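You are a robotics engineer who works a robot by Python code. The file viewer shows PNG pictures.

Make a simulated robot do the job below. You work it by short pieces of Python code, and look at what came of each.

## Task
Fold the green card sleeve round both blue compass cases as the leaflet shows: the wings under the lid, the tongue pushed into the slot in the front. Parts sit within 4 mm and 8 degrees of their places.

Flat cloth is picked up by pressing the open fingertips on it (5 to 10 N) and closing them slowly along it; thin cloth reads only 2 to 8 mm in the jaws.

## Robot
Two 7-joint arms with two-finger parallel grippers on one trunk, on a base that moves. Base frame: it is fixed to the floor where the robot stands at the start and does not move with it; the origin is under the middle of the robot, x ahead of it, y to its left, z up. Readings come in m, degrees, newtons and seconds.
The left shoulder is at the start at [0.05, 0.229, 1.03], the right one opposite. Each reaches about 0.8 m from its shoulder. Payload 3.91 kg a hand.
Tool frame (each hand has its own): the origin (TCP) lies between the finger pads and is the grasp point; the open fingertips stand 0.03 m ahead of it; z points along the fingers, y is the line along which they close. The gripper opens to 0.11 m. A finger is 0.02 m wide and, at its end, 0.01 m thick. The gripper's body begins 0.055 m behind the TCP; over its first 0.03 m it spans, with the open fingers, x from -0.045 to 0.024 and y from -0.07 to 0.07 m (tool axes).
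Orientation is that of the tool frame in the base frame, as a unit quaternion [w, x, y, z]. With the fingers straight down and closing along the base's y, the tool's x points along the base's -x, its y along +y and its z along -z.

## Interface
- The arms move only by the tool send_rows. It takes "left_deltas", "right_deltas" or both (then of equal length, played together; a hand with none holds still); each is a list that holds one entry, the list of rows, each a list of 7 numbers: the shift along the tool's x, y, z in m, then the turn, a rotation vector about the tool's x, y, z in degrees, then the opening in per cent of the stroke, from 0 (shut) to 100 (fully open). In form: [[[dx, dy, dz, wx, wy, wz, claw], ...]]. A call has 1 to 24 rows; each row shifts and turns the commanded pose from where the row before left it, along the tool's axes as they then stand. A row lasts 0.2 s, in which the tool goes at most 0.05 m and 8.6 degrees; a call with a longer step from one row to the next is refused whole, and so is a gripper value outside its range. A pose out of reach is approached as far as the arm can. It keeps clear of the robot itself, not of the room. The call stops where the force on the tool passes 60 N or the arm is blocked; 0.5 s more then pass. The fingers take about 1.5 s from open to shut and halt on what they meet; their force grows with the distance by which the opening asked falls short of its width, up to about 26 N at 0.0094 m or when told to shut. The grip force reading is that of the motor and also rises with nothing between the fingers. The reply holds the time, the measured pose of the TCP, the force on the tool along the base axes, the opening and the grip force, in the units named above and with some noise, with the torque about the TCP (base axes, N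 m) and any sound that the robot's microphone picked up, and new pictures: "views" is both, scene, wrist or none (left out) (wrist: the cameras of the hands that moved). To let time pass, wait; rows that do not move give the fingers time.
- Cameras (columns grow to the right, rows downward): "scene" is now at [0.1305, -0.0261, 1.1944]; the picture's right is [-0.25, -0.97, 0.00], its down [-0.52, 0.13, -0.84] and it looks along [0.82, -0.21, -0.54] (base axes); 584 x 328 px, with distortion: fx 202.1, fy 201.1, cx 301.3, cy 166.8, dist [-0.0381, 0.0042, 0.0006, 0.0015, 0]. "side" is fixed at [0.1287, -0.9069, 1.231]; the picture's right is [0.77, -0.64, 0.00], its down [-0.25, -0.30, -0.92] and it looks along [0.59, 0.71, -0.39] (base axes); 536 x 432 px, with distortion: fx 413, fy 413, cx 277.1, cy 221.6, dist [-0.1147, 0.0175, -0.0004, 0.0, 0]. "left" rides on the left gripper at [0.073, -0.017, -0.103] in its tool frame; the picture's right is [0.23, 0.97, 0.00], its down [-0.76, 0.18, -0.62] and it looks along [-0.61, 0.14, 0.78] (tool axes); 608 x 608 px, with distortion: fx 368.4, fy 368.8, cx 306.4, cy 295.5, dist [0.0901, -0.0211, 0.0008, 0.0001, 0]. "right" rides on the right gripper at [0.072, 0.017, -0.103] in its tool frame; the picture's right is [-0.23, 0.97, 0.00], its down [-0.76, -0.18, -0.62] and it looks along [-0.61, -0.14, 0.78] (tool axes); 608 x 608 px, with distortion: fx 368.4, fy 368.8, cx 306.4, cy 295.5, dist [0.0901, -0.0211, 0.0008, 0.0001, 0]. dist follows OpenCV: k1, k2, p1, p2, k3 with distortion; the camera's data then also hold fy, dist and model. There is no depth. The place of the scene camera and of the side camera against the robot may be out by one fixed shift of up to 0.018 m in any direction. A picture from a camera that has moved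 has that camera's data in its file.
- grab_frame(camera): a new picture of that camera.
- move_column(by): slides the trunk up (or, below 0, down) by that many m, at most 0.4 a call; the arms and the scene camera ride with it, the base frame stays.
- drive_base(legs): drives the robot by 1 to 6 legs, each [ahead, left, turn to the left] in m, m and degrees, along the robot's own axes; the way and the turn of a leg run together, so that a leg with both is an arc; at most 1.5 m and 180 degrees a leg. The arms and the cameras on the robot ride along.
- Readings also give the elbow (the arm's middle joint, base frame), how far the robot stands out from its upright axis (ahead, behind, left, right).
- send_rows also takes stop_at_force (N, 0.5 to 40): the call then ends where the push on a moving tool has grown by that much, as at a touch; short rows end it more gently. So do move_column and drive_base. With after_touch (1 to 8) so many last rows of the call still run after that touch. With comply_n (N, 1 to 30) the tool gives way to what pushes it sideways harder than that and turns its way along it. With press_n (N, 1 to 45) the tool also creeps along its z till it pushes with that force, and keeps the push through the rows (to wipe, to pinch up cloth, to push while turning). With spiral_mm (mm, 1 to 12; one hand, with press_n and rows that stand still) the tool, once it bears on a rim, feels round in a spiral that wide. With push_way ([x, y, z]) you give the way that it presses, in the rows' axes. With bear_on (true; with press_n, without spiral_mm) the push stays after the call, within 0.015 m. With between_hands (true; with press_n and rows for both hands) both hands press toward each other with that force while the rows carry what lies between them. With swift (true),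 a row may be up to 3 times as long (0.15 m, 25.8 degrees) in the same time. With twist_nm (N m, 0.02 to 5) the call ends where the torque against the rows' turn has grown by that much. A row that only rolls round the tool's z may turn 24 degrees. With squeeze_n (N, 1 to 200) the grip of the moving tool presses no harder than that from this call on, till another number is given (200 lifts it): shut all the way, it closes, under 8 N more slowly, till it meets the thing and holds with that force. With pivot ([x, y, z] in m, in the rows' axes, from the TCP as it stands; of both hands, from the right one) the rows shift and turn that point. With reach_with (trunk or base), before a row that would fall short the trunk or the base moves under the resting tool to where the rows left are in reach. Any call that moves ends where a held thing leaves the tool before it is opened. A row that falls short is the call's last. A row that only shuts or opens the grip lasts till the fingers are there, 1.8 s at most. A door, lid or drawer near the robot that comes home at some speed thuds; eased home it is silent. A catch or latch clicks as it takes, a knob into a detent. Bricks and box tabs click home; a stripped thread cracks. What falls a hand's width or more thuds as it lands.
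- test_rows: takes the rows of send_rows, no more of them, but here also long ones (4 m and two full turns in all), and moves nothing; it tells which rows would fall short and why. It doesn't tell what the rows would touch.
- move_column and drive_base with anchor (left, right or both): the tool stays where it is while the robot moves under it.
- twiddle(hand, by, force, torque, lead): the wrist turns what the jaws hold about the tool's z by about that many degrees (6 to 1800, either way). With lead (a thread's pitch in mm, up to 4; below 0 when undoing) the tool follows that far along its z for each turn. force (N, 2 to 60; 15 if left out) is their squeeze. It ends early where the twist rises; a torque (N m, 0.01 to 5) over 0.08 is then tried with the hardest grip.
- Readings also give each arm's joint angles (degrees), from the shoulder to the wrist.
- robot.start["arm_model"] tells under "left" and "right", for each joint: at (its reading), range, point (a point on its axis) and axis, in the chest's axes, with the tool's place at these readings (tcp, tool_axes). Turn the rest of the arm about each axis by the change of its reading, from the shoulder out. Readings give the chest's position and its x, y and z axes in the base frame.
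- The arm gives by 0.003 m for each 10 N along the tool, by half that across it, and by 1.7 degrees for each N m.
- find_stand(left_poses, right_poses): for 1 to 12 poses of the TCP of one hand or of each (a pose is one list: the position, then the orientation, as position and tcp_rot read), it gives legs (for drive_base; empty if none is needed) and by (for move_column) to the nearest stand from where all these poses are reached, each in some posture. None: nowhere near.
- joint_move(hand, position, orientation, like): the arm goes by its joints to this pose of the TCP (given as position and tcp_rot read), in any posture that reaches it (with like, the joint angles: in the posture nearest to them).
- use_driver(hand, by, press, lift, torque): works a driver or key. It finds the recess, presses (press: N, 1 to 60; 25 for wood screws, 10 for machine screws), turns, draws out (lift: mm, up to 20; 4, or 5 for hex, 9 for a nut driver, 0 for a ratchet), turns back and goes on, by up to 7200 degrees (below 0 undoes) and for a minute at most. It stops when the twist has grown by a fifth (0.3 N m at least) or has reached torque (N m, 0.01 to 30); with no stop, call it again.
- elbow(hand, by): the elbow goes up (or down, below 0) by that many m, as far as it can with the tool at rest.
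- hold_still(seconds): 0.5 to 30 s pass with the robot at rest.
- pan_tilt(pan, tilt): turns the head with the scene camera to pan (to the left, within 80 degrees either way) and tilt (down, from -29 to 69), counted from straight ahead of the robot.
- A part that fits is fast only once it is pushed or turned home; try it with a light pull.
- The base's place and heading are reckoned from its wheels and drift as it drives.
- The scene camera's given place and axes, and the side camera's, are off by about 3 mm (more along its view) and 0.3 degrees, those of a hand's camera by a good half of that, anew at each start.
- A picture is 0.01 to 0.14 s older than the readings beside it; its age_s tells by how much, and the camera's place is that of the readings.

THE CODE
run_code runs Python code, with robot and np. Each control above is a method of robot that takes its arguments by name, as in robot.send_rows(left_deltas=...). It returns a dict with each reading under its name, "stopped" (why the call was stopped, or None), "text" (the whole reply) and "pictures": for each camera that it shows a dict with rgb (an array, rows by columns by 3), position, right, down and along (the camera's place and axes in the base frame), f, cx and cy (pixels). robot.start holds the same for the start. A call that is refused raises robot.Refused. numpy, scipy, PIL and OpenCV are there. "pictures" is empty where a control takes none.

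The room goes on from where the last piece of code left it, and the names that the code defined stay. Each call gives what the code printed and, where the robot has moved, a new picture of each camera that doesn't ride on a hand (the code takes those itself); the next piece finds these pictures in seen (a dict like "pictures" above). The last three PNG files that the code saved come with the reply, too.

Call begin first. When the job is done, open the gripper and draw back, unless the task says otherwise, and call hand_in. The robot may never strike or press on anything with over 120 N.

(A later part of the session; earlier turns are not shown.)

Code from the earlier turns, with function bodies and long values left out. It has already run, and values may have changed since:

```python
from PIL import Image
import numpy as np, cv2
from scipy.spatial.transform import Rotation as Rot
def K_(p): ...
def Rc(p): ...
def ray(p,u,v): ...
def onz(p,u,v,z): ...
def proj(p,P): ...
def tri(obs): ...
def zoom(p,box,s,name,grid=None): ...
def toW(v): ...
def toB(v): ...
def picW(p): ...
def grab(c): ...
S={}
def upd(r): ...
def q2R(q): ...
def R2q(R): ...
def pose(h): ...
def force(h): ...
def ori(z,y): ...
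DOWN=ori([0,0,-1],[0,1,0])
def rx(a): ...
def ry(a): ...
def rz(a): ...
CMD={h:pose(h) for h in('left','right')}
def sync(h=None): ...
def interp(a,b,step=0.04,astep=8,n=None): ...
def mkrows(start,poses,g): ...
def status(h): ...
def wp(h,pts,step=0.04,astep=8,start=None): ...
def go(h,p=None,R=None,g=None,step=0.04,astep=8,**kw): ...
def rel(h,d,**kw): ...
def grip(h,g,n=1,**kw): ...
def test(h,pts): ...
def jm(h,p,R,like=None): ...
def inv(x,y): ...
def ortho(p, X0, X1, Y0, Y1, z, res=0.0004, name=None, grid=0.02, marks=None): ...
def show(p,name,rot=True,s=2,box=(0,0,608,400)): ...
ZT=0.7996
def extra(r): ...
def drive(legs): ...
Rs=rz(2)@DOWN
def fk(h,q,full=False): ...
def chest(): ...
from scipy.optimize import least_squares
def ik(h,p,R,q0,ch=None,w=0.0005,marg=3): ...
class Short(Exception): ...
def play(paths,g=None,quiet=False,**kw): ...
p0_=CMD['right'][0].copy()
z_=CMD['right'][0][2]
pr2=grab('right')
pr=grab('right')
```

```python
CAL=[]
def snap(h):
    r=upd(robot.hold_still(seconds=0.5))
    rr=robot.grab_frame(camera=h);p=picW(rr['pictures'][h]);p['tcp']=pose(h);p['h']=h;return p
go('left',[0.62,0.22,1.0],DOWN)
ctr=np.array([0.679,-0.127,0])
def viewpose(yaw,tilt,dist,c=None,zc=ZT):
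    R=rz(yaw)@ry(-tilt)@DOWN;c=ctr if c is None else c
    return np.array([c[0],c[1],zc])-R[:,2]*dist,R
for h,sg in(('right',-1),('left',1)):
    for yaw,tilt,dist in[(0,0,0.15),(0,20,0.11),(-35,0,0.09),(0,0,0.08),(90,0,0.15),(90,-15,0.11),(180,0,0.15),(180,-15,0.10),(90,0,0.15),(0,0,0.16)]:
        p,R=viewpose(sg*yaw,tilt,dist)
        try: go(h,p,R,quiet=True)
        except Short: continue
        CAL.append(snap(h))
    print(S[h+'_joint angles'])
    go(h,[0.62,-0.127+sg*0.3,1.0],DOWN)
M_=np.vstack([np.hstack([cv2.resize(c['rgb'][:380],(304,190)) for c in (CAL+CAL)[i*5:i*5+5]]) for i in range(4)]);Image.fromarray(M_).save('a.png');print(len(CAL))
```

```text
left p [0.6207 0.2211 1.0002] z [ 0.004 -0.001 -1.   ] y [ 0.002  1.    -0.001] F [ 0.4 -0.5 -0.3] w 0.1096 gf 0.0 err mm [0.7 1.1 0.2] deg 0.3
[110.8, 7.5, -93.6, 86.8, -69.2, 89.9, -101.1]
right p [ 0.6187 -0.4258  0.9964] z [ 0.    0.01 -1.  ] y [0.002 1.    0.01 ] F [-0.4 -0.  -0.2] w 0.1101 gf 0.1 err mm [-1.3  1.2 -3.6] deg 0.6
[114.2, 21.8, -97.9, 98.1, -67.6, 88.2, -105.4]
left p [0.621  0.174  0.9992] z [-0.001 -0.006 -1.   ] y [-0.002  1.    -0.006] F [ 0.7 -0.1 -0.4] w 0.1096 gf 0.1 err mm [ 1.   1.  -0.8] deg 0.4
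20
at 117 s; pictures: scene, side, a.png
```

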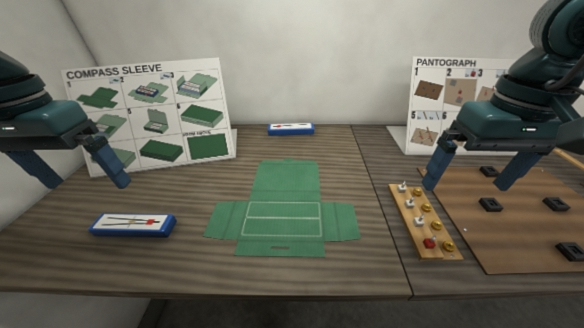

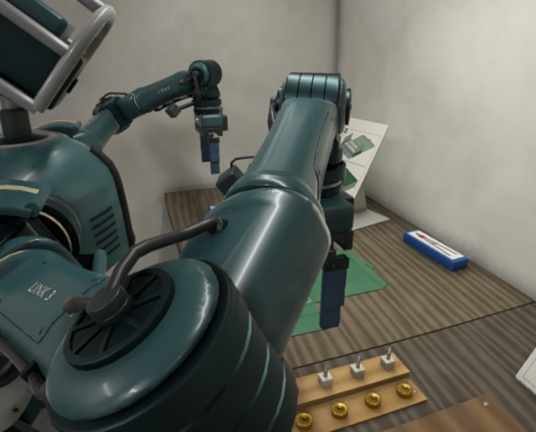

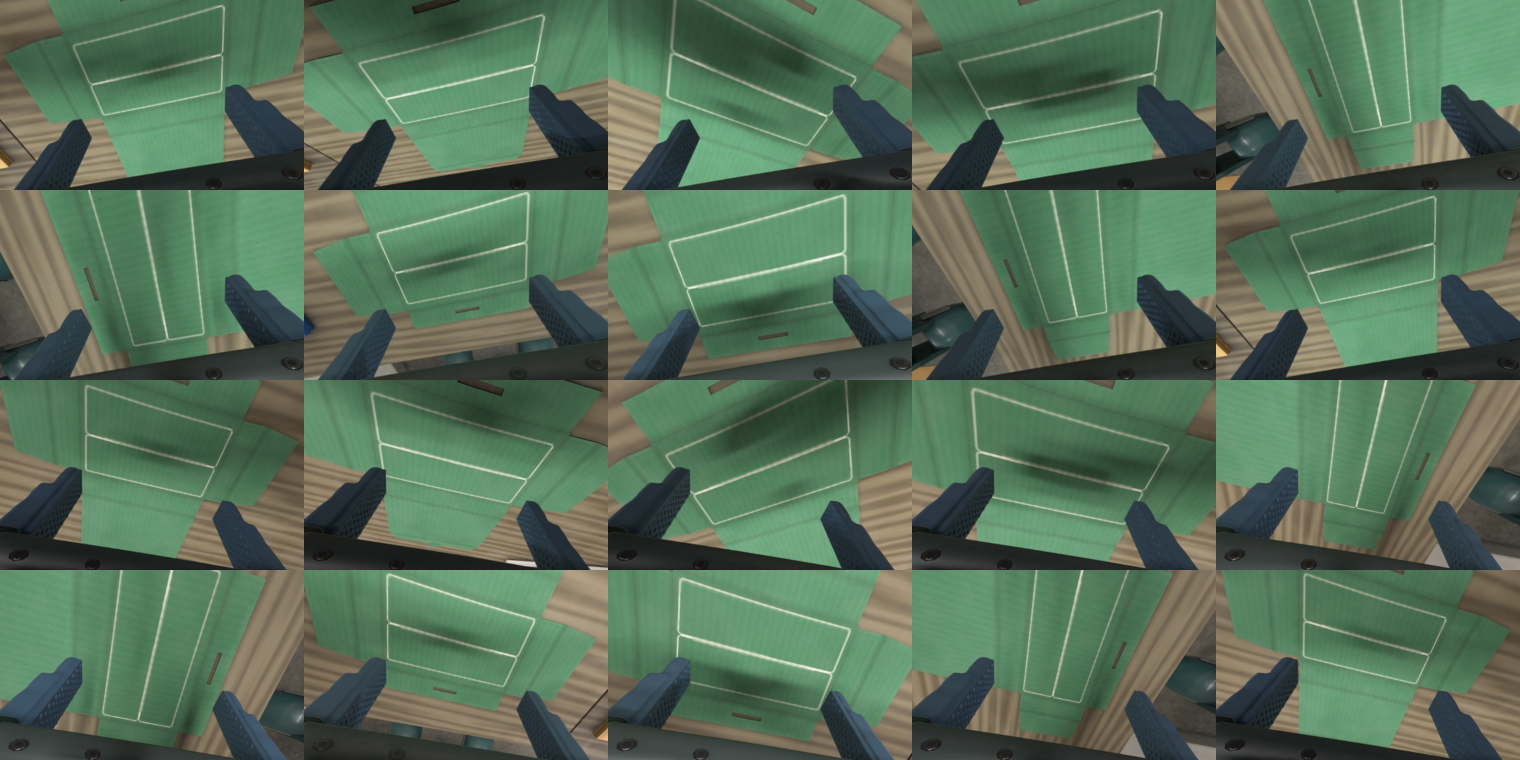

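```python
from scipy.ndimage import map_coordinates
def corr(p,x):
    q=dict(p);R=Rc(p);R2=R@Rot.from_rotvec(x[3:6]).as_matrix()
    q['position']=np.array(p['position'])+R@x[:3];q['right'],q['down'],q['along']=R2.T;return q
def sl2w(sp,uv,z=None):
    uv=np.atleast_2d(np.array(uv,float));c,s=np.cos(sp[2]),np.sin(sp[2])
    zz=uv[:,2]+ZT if uv.shape[1]==3 else np.full(len(uv),z)
    return np.c_[sp[0]+c*uv[:,0]-s*uv[:,1],sp[1]+s*uv[:,0]+c*uv[:,1],zz]
def detect(p,sp,a=0.0463,b=0.086,zc=0.8015):
    out=[];img=p['rgb'].astype(float);t=np.linspace(-0.008,0.008,81)
    L=[(0,k,[k*a,v]) for k in(-1,0,1) for v in np.linspace(-0.075,0.075,16)]+[(1,k,[u,k*b]) for k in(-1,1) for u in(-.036,-.028,-.02,-.012,.012,.02,.028,.036)]
    for ax,k,uv in L:
        pts=np.tile(uv,(81,1)).astype(float);pts[:,ax]+=t
        px=proj(p,sl2w(sp,pts,zc))
        if px.min()<3 or px.max()>604: continue
        Rr=map_coordinates(img[:,:,0],px[:,::-1].T,order=1);G=map_coordinates(img[:,:,1],px[:,::-1].T,order=1);B=map_coordinates(img[:,:,2],px[:,::-1].T,order=1)
        i=Rr.argmax();bg=np.median(Rr)
        if Rr[i]<bg*1.4+10 or i<14 or i>66 or (G[i-14:i+15]<B[i-14:i+15]+5).any() or (G[[i-14,i+14]]<Rr[[i-14,i+14]]*1.2).any(): continue
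        w=np.clip(Rr-(bg+Rr[i])/2,0,None);w[:i-12]=0;w[i+13:]=0
        out.append((ax,k,(px*w[:,None]).sum(0)/w.sum()))
    return out
sp0=[0.679,-0.127,np.radians(-0.7)]
DET=[detect(p,sp0) for p in CAL];print([len(d_) for d_ in DET])
def nrm(p,px): return np.c_[cv2.undistortPointsIter(np.array(px,float)[:,None],K_(p),np.array(p['dist'],float),None,None,(3,50,1e-9))[:,0],np.ones(len(px))]
NR=[nrm(p,[d_[2] for d_ in D]) for p,D in zip(CAL,DET)]
def resid(x,per=False):
    out=[]
    for p,D,N in zip(CAL,DET,NR):
        q=corr(p,x[:6] if p['h']=='left' else x[6:12]);d=N@Rc(q).T;o=q['position'];P=o+d*((x[15]-o[2])/d[:,2])[:,None]
        c,s=np.cos(x[14]),np.sin(x[14]);dx,dy=P[:,0]-x[12],P[:,1]-x[13];uv=np.c_[c*dx+s*dy,-s*dx+c*dy]
        ax=np.array([d_[0] for d_ in D]);k=np.array([d_[1] for d_ in D])
        e=(uv[np.arange(len(D)),ax]-k*np.where(ax==0,x[16],x[17]))*1000
        out.append(e)
        if per: print(p['h'],e[ax==0].mean().round(2),e[ax==1].mean().round(2),e.std().round(2))
    return np.r_[np.concatenate(out),x[[0,1,2,6,7,8]]/0.002*2,x[[3,4,5,9,10,11]]/0.003*2]
x0=np.r_[np.zeros(12),sp0,0.8015,0.0463,0.086]
resid(x0,True);s_=least_squares(resid,x0,x_scale=0.001,loss='soft_l1');print(s_.x[:12]*1000,s_.x[12:]);resid(s_.x,True);
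```

```text
[63, 61, 58, 56, 53, 53, 62, 59, 53, 64, 63, 63, 56, 56, 53, 53, 63, 61, 52, 61]
right -2.53 0.24 1.24
right -1.7 1.08 1.27
right -2.81 -0.66 0.92
right -2.56 0.2 0.99
right 0.05 2.84 1.02
right -1.41 3.81 1.9
right 2.02 1.8 0.25
right 1.86 2.65 0.67
right -1.52 2.2 1.34
right -1.94 1.64 1.57
left -0.66 2.21 1.26
left 2.1 1.6 0.35
left 1.34 1.48 0.3
left 0.37 2.31 0.77
left 1.84 1.57 0.31
left 1.99 0.35 0.72
left 0.9 2.22 0.64
left 0.53 2.65 1.02
left 0.23 2.31 0.78
left 2.16 1.9 0.23
[ 0.9207  0.9004 -3.8432 -4.4265 -0.516  -2.2081  1.4364  4.1529  0.3022
  4.97   -0.3153 -0.8385] [ 0.6792 -0.1252 -0.0145  0.8041  0.0463  0.0864]
right -0.46 -0.75 0.16
right -0.0 0.01 0.25
right -1.43 -0.28 0.48
right -0.22 -0.87 0.29
right 0.74 -0.38 0.41
right -0.67 0.1 0.3
right -0.33 -0.86 0.27
right -1.24 -0.27 0.42
right -0.83 -1.03 0.1
right 0.09 0.62 0.25
left -1.09 0.88 0.87
left 0.45 0.24 0.14
left 1.2 0.36 0.35
left -0.25 0.98 0.5
left 1.17 -0.23 0.51
left 1.26 -0.86 0.79
left 1.08 -0.09 0.52
left 0.16 0.24 0.26
left -0.45 0.5 0.35
left 1.75 0.57 0.53
at 117 s; pictures: none, as the robot has not moved
```

```python
TIP={'right':[(325,478),(367,552),(902,350),(901,445)],'left':[(327,360),(329,452),(891,484),(851,557)]}
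def tips(x,h):
    out=[]
    for p in [c for c in CAL if c['h']==h][:4]:
        q=corr(p,x);P,R=p['tcp'];o_=[]
        for u,v in TIP[h]:
            o,d=ray(q,u/2-.25,v/2-.25);o=R.T@(o-P);d=R.T@d;o_.append(o+d*(0.03-o[2])/d[2])
        out.append(o_)
    return np.mean(out,0)
for h,xx in(('left',s_.x[:6]),('right',s_.x[6:12])):
    print(h);print((tips(np.zeros(6),h)*1000).round(1).tolist());print((tips(xx,h)*1000).round(1).tolist())
def resid2(x):
    e=[resid(x),[(x[15]-0.802)*1000*10]]
    for h,xx in(('left',x[:6]),('right',x[6:12])):
        T=tips(xx,h)*1000;e.append([T[:,0].mean()*8,T[:,1].mean()*15,(np.abs(T[:,1]).mean()-55)*15])
    return np.concatenate(e)
s2=least_squares(resid2,s_.x,x_scale=0.001);print(s2.x[:12]*1000,s2.x[12:]);resid(s2.x,True)
for h,xx in(('left',s2.x[:6]),('right',s2.x[6:12])): print((tips(xx,h)*1000).round(1).tolist())
```

```text
left
[[9.5, -55.6, 30.0], [-9.4, -55.5, 30.0], [9.2, 56.1, 30.0], [-9.6, 56.1, 30.0]]
[[8.9, -56.2, 30.0], [-10.7, -56.1, 30.0], [8.7, 58.7, 30.0], [-10.7, 58.8, 30.0]]
right
[[12.7, -57.7, 30.0], [-6.3, -57.5, 30.0], [13.0, 56.5, 30.0], [-6.5, 56.7, 30.0]]
[[8.8, -58.2, 30.0], [-10.5, -57.9, 30.0], [9.0, 57.8, 30.0], [-10.6, 58.0, 30.0]]
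[-0.7962 -0.503   2.0396  0.9806  4.3814  1.7688  0.8488  2.5144  6.6271
  9.6821  1.2993  1.0279] [ 0.6793 -0.1252 -0.016   0.8023  0.0454  0.0847]
right -0.43 -0.67 0.13
right 0.62 0.1 0.32
right -1.52 -0.19 0.63
right -0.42 -0.9 0.48
right 0.52 -0.5 0.39
right -0.99 0.75 0.63
right -0.75 -0.86 0.11
right -1.08 -0.25 0.36
right -1.04 -1.13 0.1
right 0.11 0.76 0.3
left -1.26 0.9 0.99
left 1.05 0.08 0.44
left 0.79 0.16 0.29
left -0.4 0.59 0.39
left 1.09 -0.25 0.5
left 1.45 -1.43 1.05
left 0.88 -0.08 0.45
left 0.4 0.57 0.27
left -0.53 0.51 0.41
left 1.58 0.63 0.49
[[9.8, -54.9, 30.0], [-8.8, -54.8, 30.0], [9.3, 55.2, 30.0], [-9.2, 55.2, 30.0]]
[[9.8, -55.3, 30.0], [-8.5, -55.0, 30.0], [9.8, 55.3, 30.0], [-8.9, 55.4, 30.0]]
at 117 s; pictures: none, as the robot has not moved
```

```python
XC={'left':(s_.x[:6]+s2.x[:6])/2,'right':(s_.x[6:12]+s2.x[6:12])/2}
def snap(h,wait=True):
    if wait: upd(robot.hold_still(seconds=0.5))
    p=picW(robot.grab_frame(camera=h)['pictures'][h])
    if h in XC: p=corr(p,XC[h]);p['tcp']=pose(h)
    p['h']=h;return p
drive([[0.02,0,0],[0,0,-35]])
status('left');status('right')
R1=ry(-20)@DOWN
print(ik('left',[1.058,-0.13,0.86],R1,S['left_joint angles']))
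test('left',[([0.98,-0.13,0.93],R1),([1.058,-0.13,0.86],R1)])
```

```text
robot W [ 0.2838 -0.1665] -35.7
left p [ 0.7703 -0.0991  1.0003] z [-0.002 -0.002 -1.   ] y [ 0.576  0.817 -0.003] F [-0.1  1.2 -0.7] w 0.1096 gf 0.0 err mm [0. 0. 0.] deg 0.0
right p [ 0.4227 -0.5863  0.9964] z [ 0.005  0.007 -1.   ] y [0.58  0.815 0.009] F [-0.3  0.6  0. ] w 0.1101 gf 0.1 err mm [0. 0. 0.] deg 0.0
(array([  98.7,   51.2, -105.5,   58.7,  -94.8,   70.8, -135.2]), np.float64(0.0), np.float64(0.0), array([0.757, 0.055, 1.059]))
every row is in reach
at 119 s; pictures: scene, side
```

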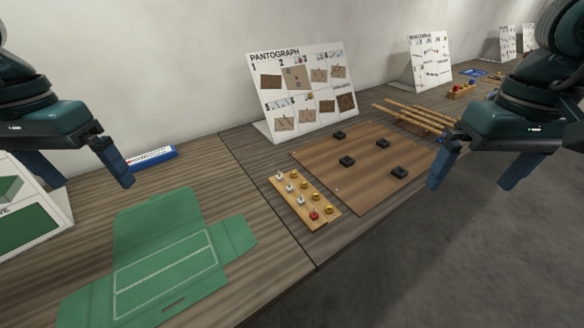

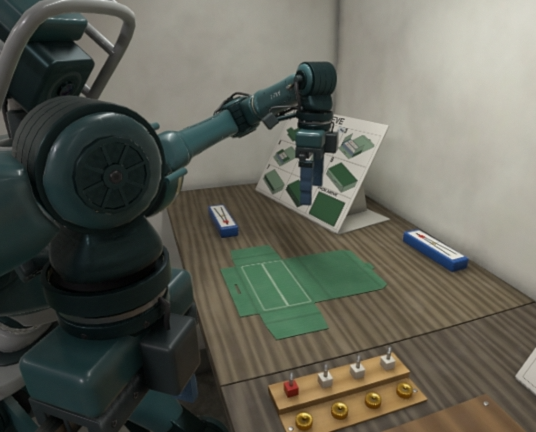

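```python
r=upd(robot.pan_tilt(pan=35,tilt=40))
go('left',[0.98,-0.13,0.94],R1)
pa=snap('left');show(pa,'a.png')
go('left',[1.04,-0.13,0.90],R1)
pb=snap('left');show(pb,'b.png')
ortho(pb,0.98,1.16,-0.26,0.0,ZT+0.028,res=0.00025,name='c.png',grid=0.01)
```

```text
left p [ 0.9815 -0.1287  0.9387] z [ 0.341 -0.    -0.94 ] y [-0.002  1.    -0.001] F [ 0.3  0.  -0.6] w 0.1096 gf 0.1 err mm [ 1.5  1.3 -1.3] deg 0.2
left p [ 1.0398 -0.1292  0.8986] z [ 0.337 -0.003 -0.941] y [ 0.002  1.    -0.003] F [-0.3 -0.  -1.3] w 0.1096 gf 0.1 err mm [-0.2  0.8 -1.4] deg 0.4
at 124 s; pictures: scene, side, a.png, b.png, c.png
```

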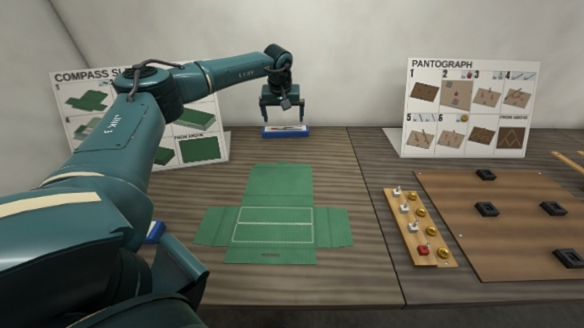

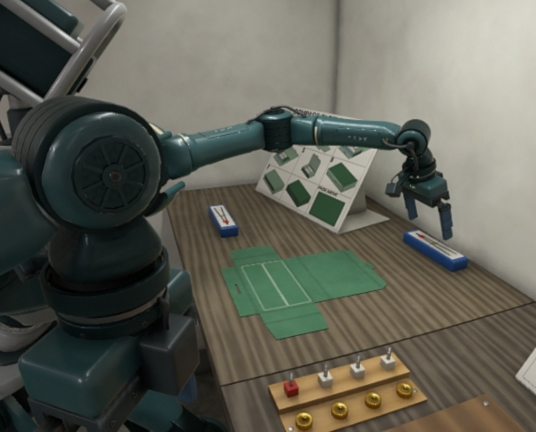

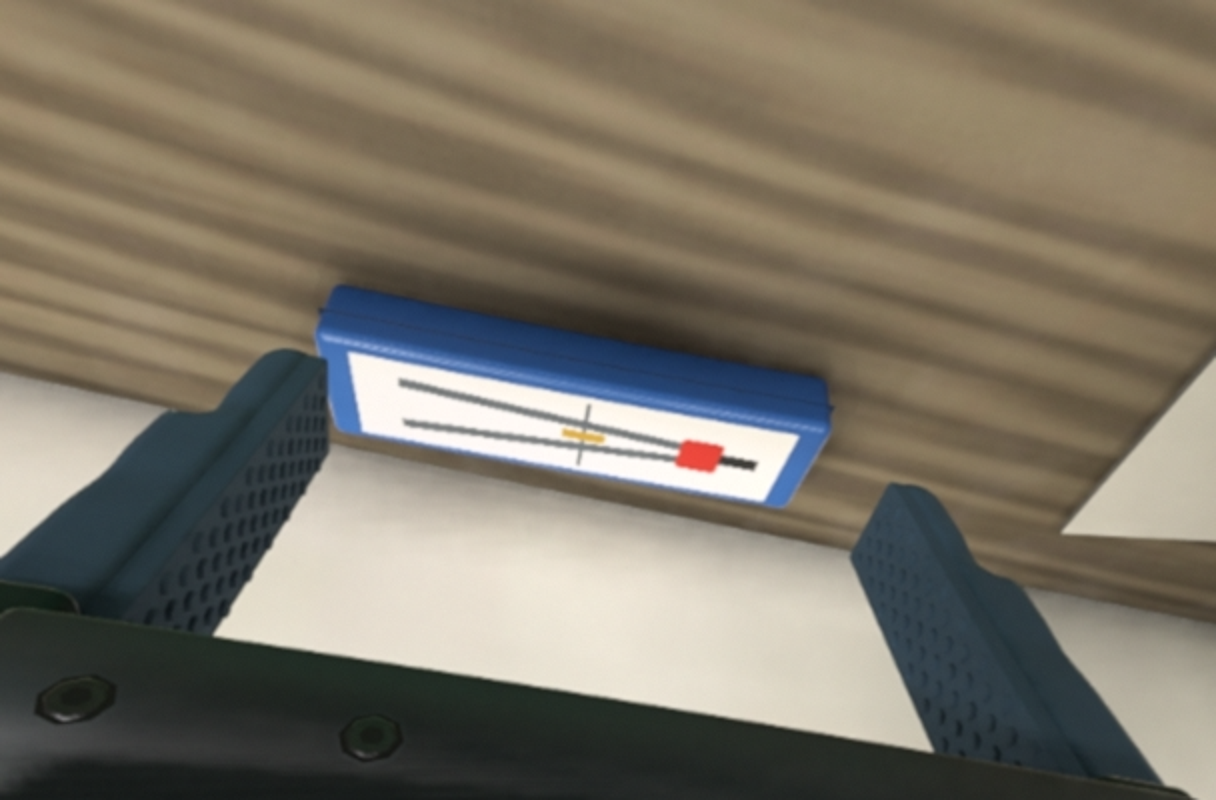

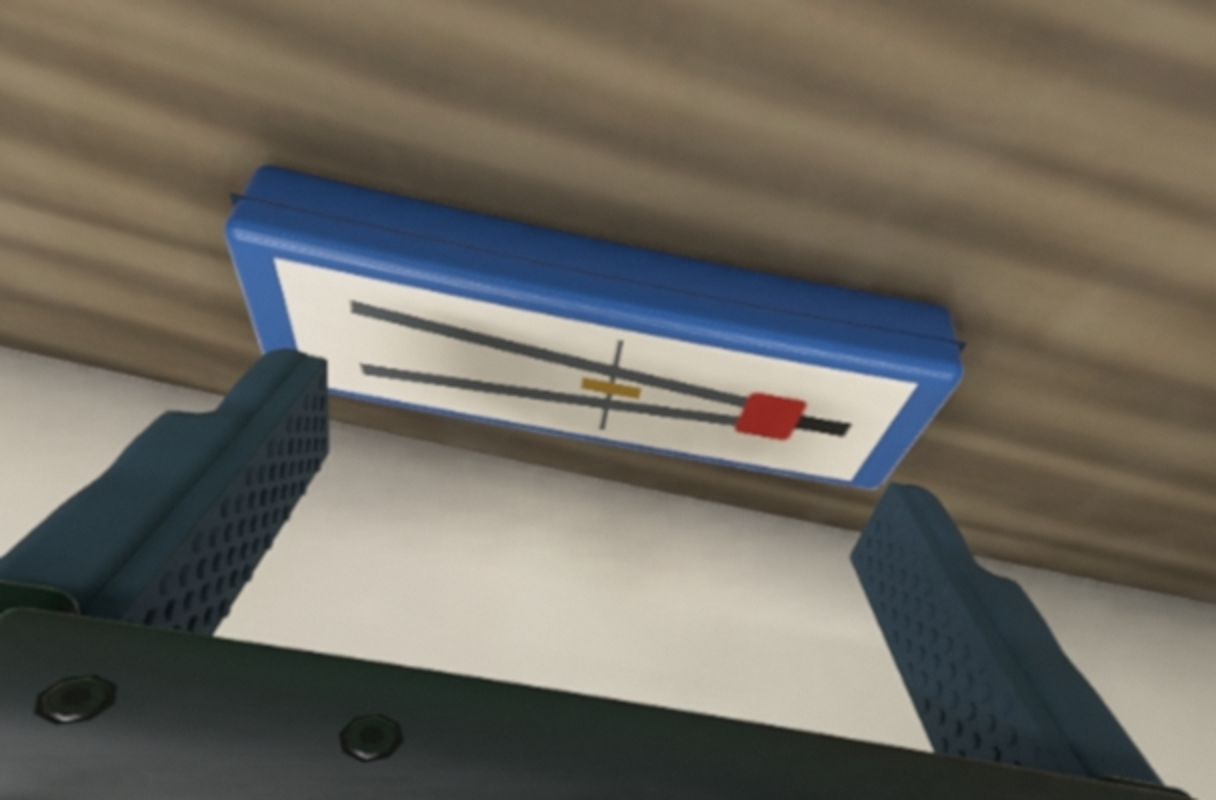

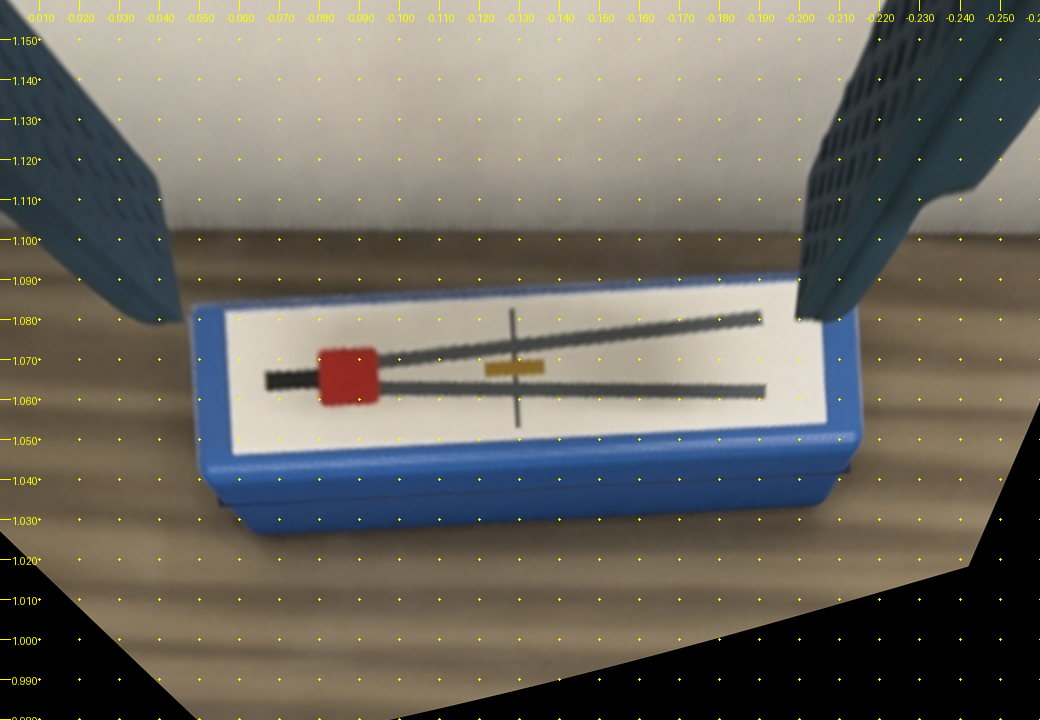

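```python
def t2(pa,a,pb,b): return tri([(pa,a[0]/2-.25,a[1]/2-.25),(pb,b[0]/2-.25,b[1]/2-.25)])
for a,b in [((347,351),(274,259)),((799,434),(918,383)),((764,501),(852,480))]: print(t2(pa,a,pb,b))
R2=rz(3)@R1
go('left',[1.069,-0.1315,0.875],R2,step=0.02)
r=go('left',[1.069,-0.1315,0.85],R2,step=0.0015,stop_at_force=3)
z_=CMD['left'][0][2]
r=play({'left':[CMD['left']]*3},press_n=4)
r=go('left',[1.03,-0.1315,z_],R2,step=0.004,press_n=4)
pb=snap('left');show(pb,'b.png')
```

```text
(array([ 1.0501, -0.2044,  0.8341]), [0.0008, 0.0008])
(array([ 1.0438, -0.0599,  0.8319]), [0.0009, 0.0009])
(array([ 1.0794, -0.0573,  0.8316]), [0.0012, 0.0012])
left p [ 1.0703 -0.1306  0.8749] z [ 0.336  0.017 -0.942] y [-0.05   0.999  0.   ] F [0.3 0.2 1.1] w 0.1096 gf 0.0 err mm [ 1.3  0.9 -0.1] deg 0.3
left p [ 1.0697 -0.1311  0.8486] z [ 0.339  0.016 -0.941] y [-0.05   0.999 -0.001] F [ 0.5 -0.2 -0.3] w 0.1096 gf 0.0 err mm [ 0.7  0.4 -1.4] deg 0.2
left p [ 1.0726 -0.1317  0.8455] z [ 0.339  0.016 -0.941] y [-0.05   0.999 -0.001] F [-0.4 -0.7 -0.2] w 0.1096 gf 0.2 err mm [ 3.6 -0.2 -4.5] deg 0.2
left p [ 1.0397 -0.1313  0.8324] z [ 0.342  0.016 -0.939] y [-0.046  0.999  0.   ] F [ 3.4 -0.   6.2] w 0.1098 gf 0.0 err mm [  9.7   0.2 -17.6] deg 0.4
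at 132 s; pictures: scene, side, b.png
```

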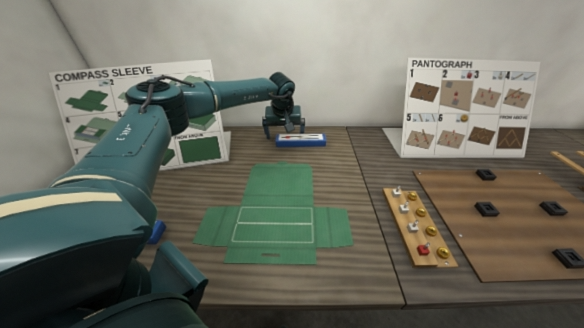

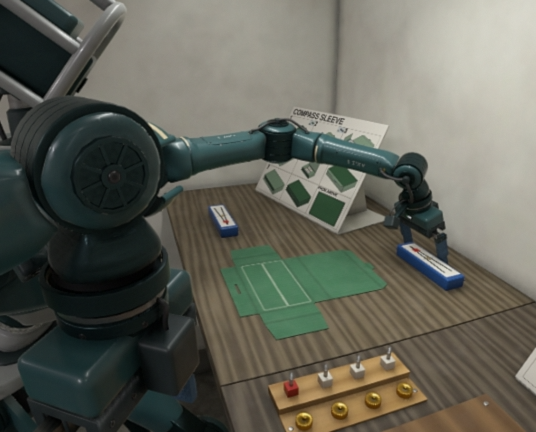

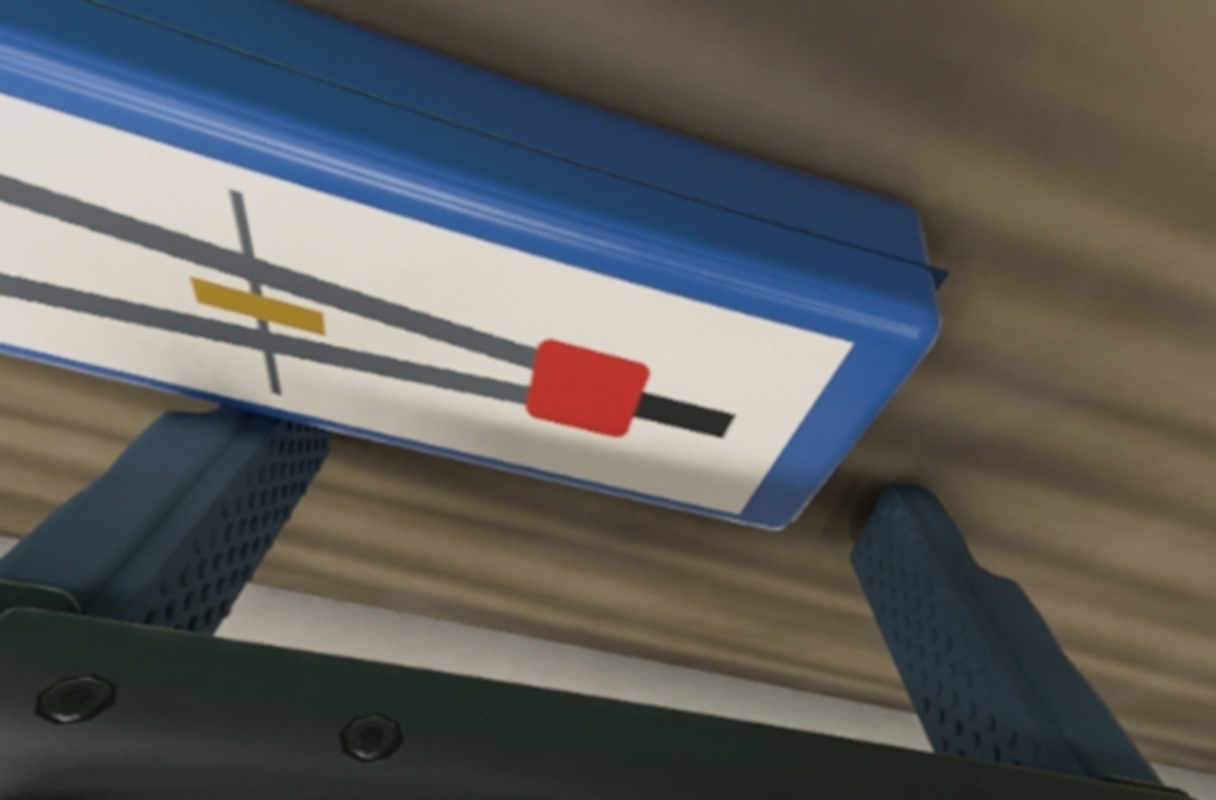

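```python
sync('left')
go('left',CMD['left'][0]+np.array([0.004,0,0.01]),step=0.004)
go('left',CMD['left'][0]+np.array([0.0,0,0.06]),step=0.02)
go('left',[0.97,-0.18,0.93],ry(-10)@DOWN)
pa=snap('left');show(pa,'a.png')
ortho(pa,0.90,1.10,-0.32,-0.05,ZT+0.030,res=0.00025,name='c.png',grid=0.01)
```

```text
left p [ 1.0411 -0.1324  0.8378] z [ 0.342  0.019 -0.939] y [-0.054  0.999  0.001] F [0.5 0.1 0.2] w 0.1098 gf 0.1 err mm [-2.5 -1.1 -4.6] deg 0.5
left p [ 1.0421 -0.132   0.8994] z [ 0.342  0.021 -0.94 ] y [-0.054  0.999  0.003] F [ 0.3  0.3 -0.1] w 0.1098 gf 0.1 err mm [-1.5 -0.7 -3. ] deg 0.5
left p [ 0.9687 -0.1813  0.9257] z [ 0.172  0.003 -0.985] y [-0.009  1.     0.002] F [-0.1  0.2 -0.3] w 0.1098 gf 0.1 err mm [-1.3 -1.3 -4.3] deg 0.5
at 136 s; pictures: scene, side, a.png, c.png
```

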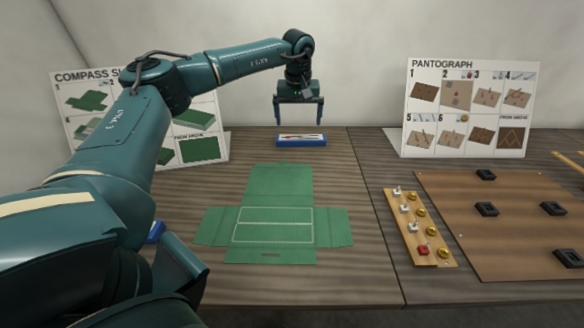

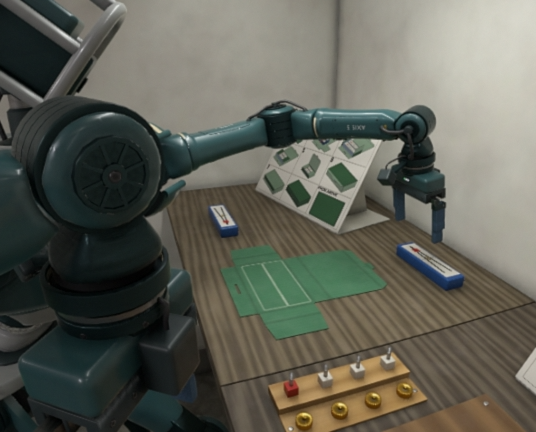

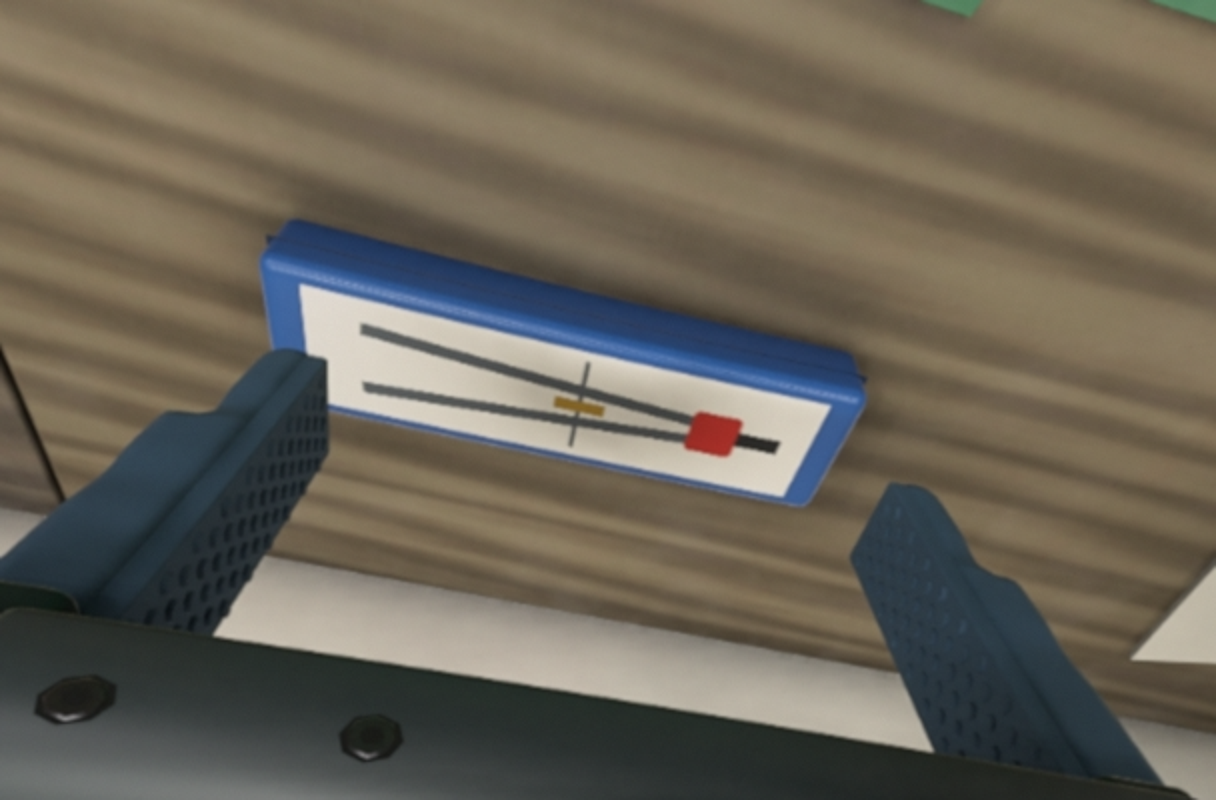

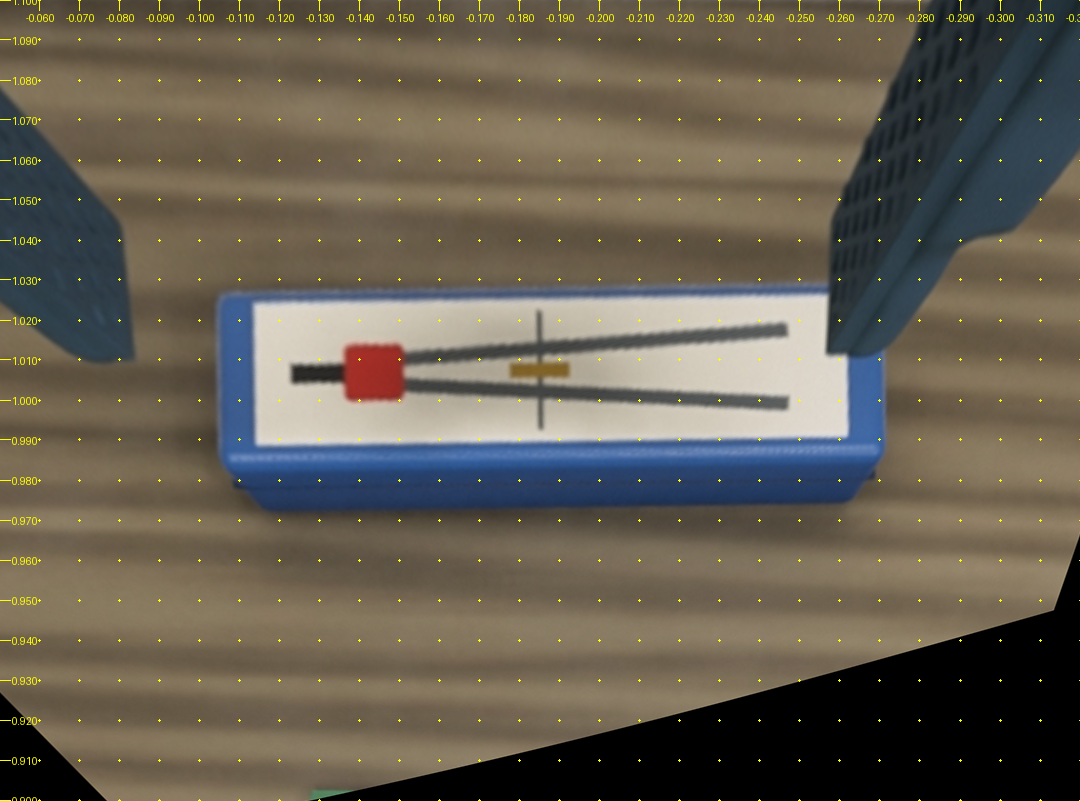

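```python
def goto(h,p,R=None,tol=0.0008,**kw):
    go(h,p,R,quiet=True,**kw);tgt=CMD[h]
    for i in range(2):
        pm,Rm=pose(h)
        if np.linalg.norm(pm-tgt[0])<tol and Rot.from_matrix(Rm.T@tgt[1]).magnitude()<0.008: break
        sync(h);go(h,tgt[0],tgt[1],quiet=True)
    status(h)
sync('left')
Rg=rz(90.7)@DOWN
test('left',[([0.99,-0.188,0.93],Rg),([1.0075,-0.188,0.836],Rg)])
goto('left',[1.0075,-0.188,0.90],Rg,g=75)
pa=snap('left');show(pa,'a.png')
ortho(pa,0.90,1.10,-0.32,-0.05,ZT+0.030,res=0.00025,name='c.png',grid=0.01)
print(S['left_joint angles'])
```

```text
every row is in reach
left p [ 1.0071 -0.188   0.9002] z [ 0.008  0.009 -1.   ] y [-1.    -0.008 -0.009] F [ 0.1 -0.5  0.9] w 0.0824 gf 0.1 err mm [-0.4 -0.   0.2] deg 0.7
[97.7, 38.5, -95.9, 43.2, -85.7, 93.6, -49.6]
at 141 s; pictures: scene, side, a.png, c.png
```

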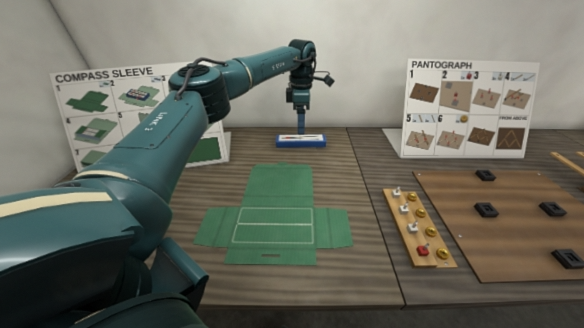

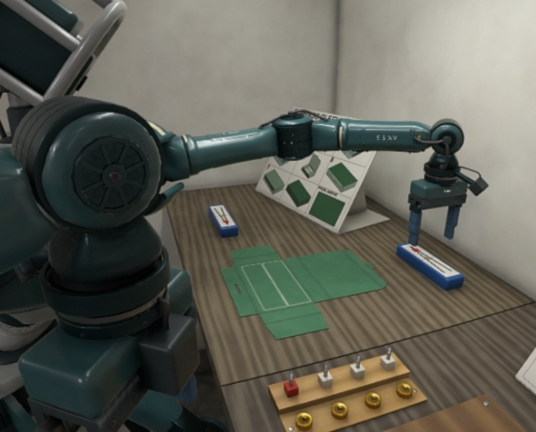

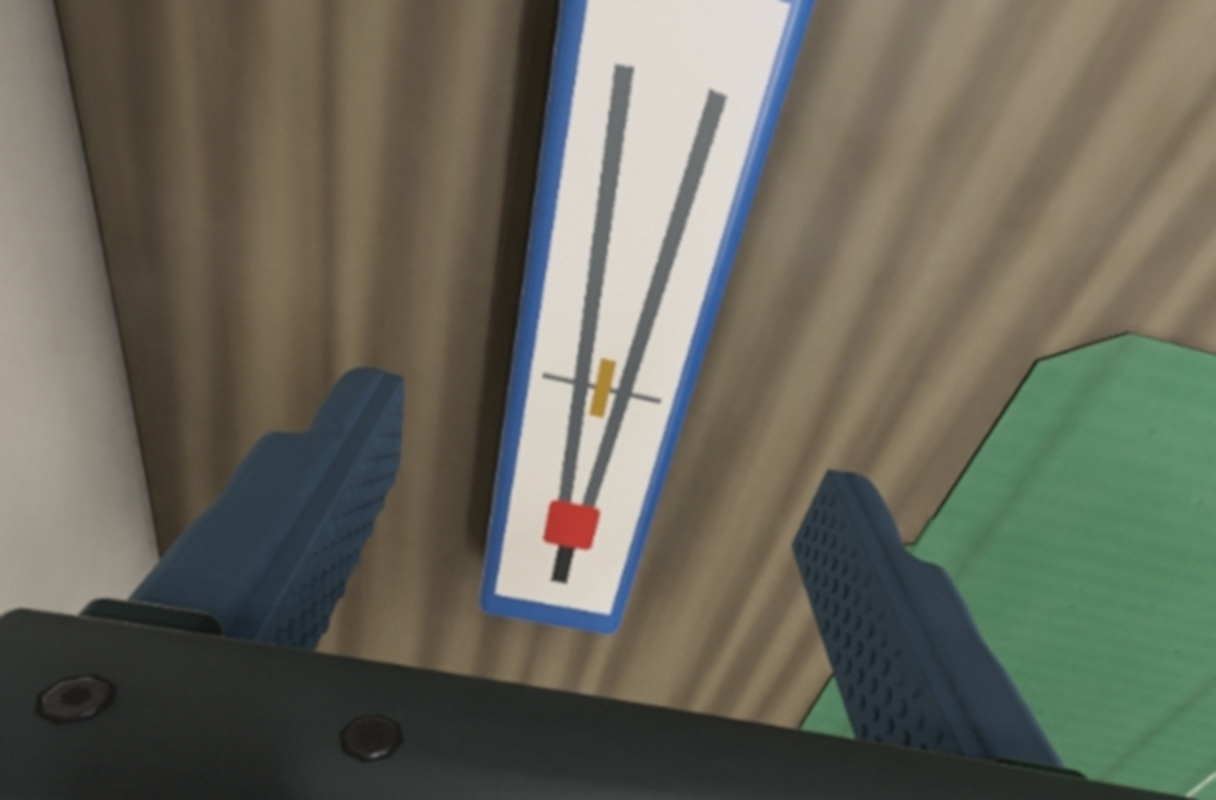

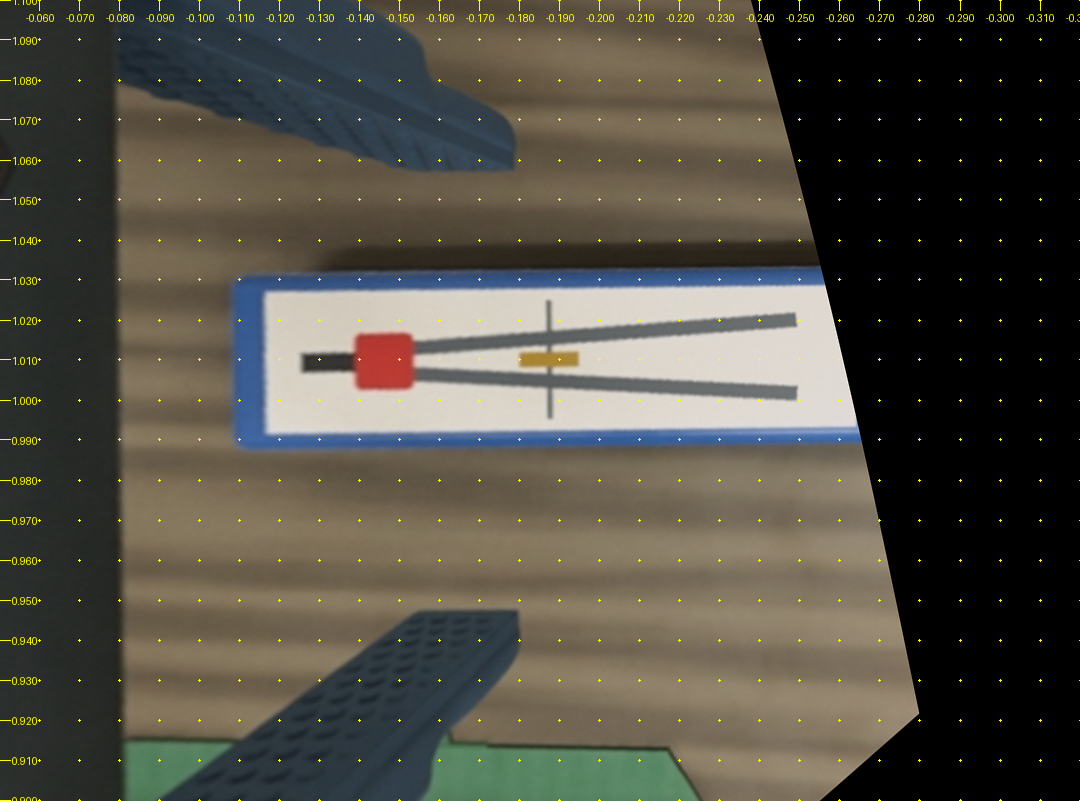

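```python
go('left',[1.0095,-0.189,0.841],Rg,step=0.006,stop_at_force=4)
pa=snap('left');show(pa,'a.png')
grip('left',0,2,squeeze_n=15)
pg=snap('left');show(pg,'b.png');ZG2=pose('left')[0][2];print(ZG2)
rel('left',[0,0,0.06],step=0.015)
upd(robot.hold_still(seconds=1));status('left')
pg2=snap('left');show(pg2,'c.png')
```

```text
left p [ 1.01   -0.1893  0.8417] z [ 0.007  0.007 -1.   ] y [-1.    -0.008 -0.007] F [ 0.  -0.6 -0.7] w 0.0824 gf 0.1 err mm [ 0.5 -0.3  0.7] deg 0.6
left p [ 1.0102 -0.1889  0.8418] z [ 0.007  0.007 -1.   ] y [-1.    -0.008 -0.007] F [ 0.1 -0.2 -0.1] w 0.0455 gf 14.9 err mm [0.7 0.1 0.8] deg 0.6
0.8418
left p [ 1.009  -0.1896  0.9023] z [ 0.007  0.007 -1.   ] y [-1.    -0.008 -0.007] F [ 0.7  0.2 -0.9] w 0.0455 gf 15.5 err mm [-0.5 -0.6  1.3] deg 0.6
left p [ 1.0091 -0.1893  0.9019] z [ 0.007  0.007 -1.   ] y [-1.    -0.008 -0.007] F [ 0.4  0.  -1.5] w 0.0455 gf 14.8 err mm [-0.4 -0.3  0.9] deg 0.6
at 150 s; pictures: scene, side, a.png, b.png, c.png
```

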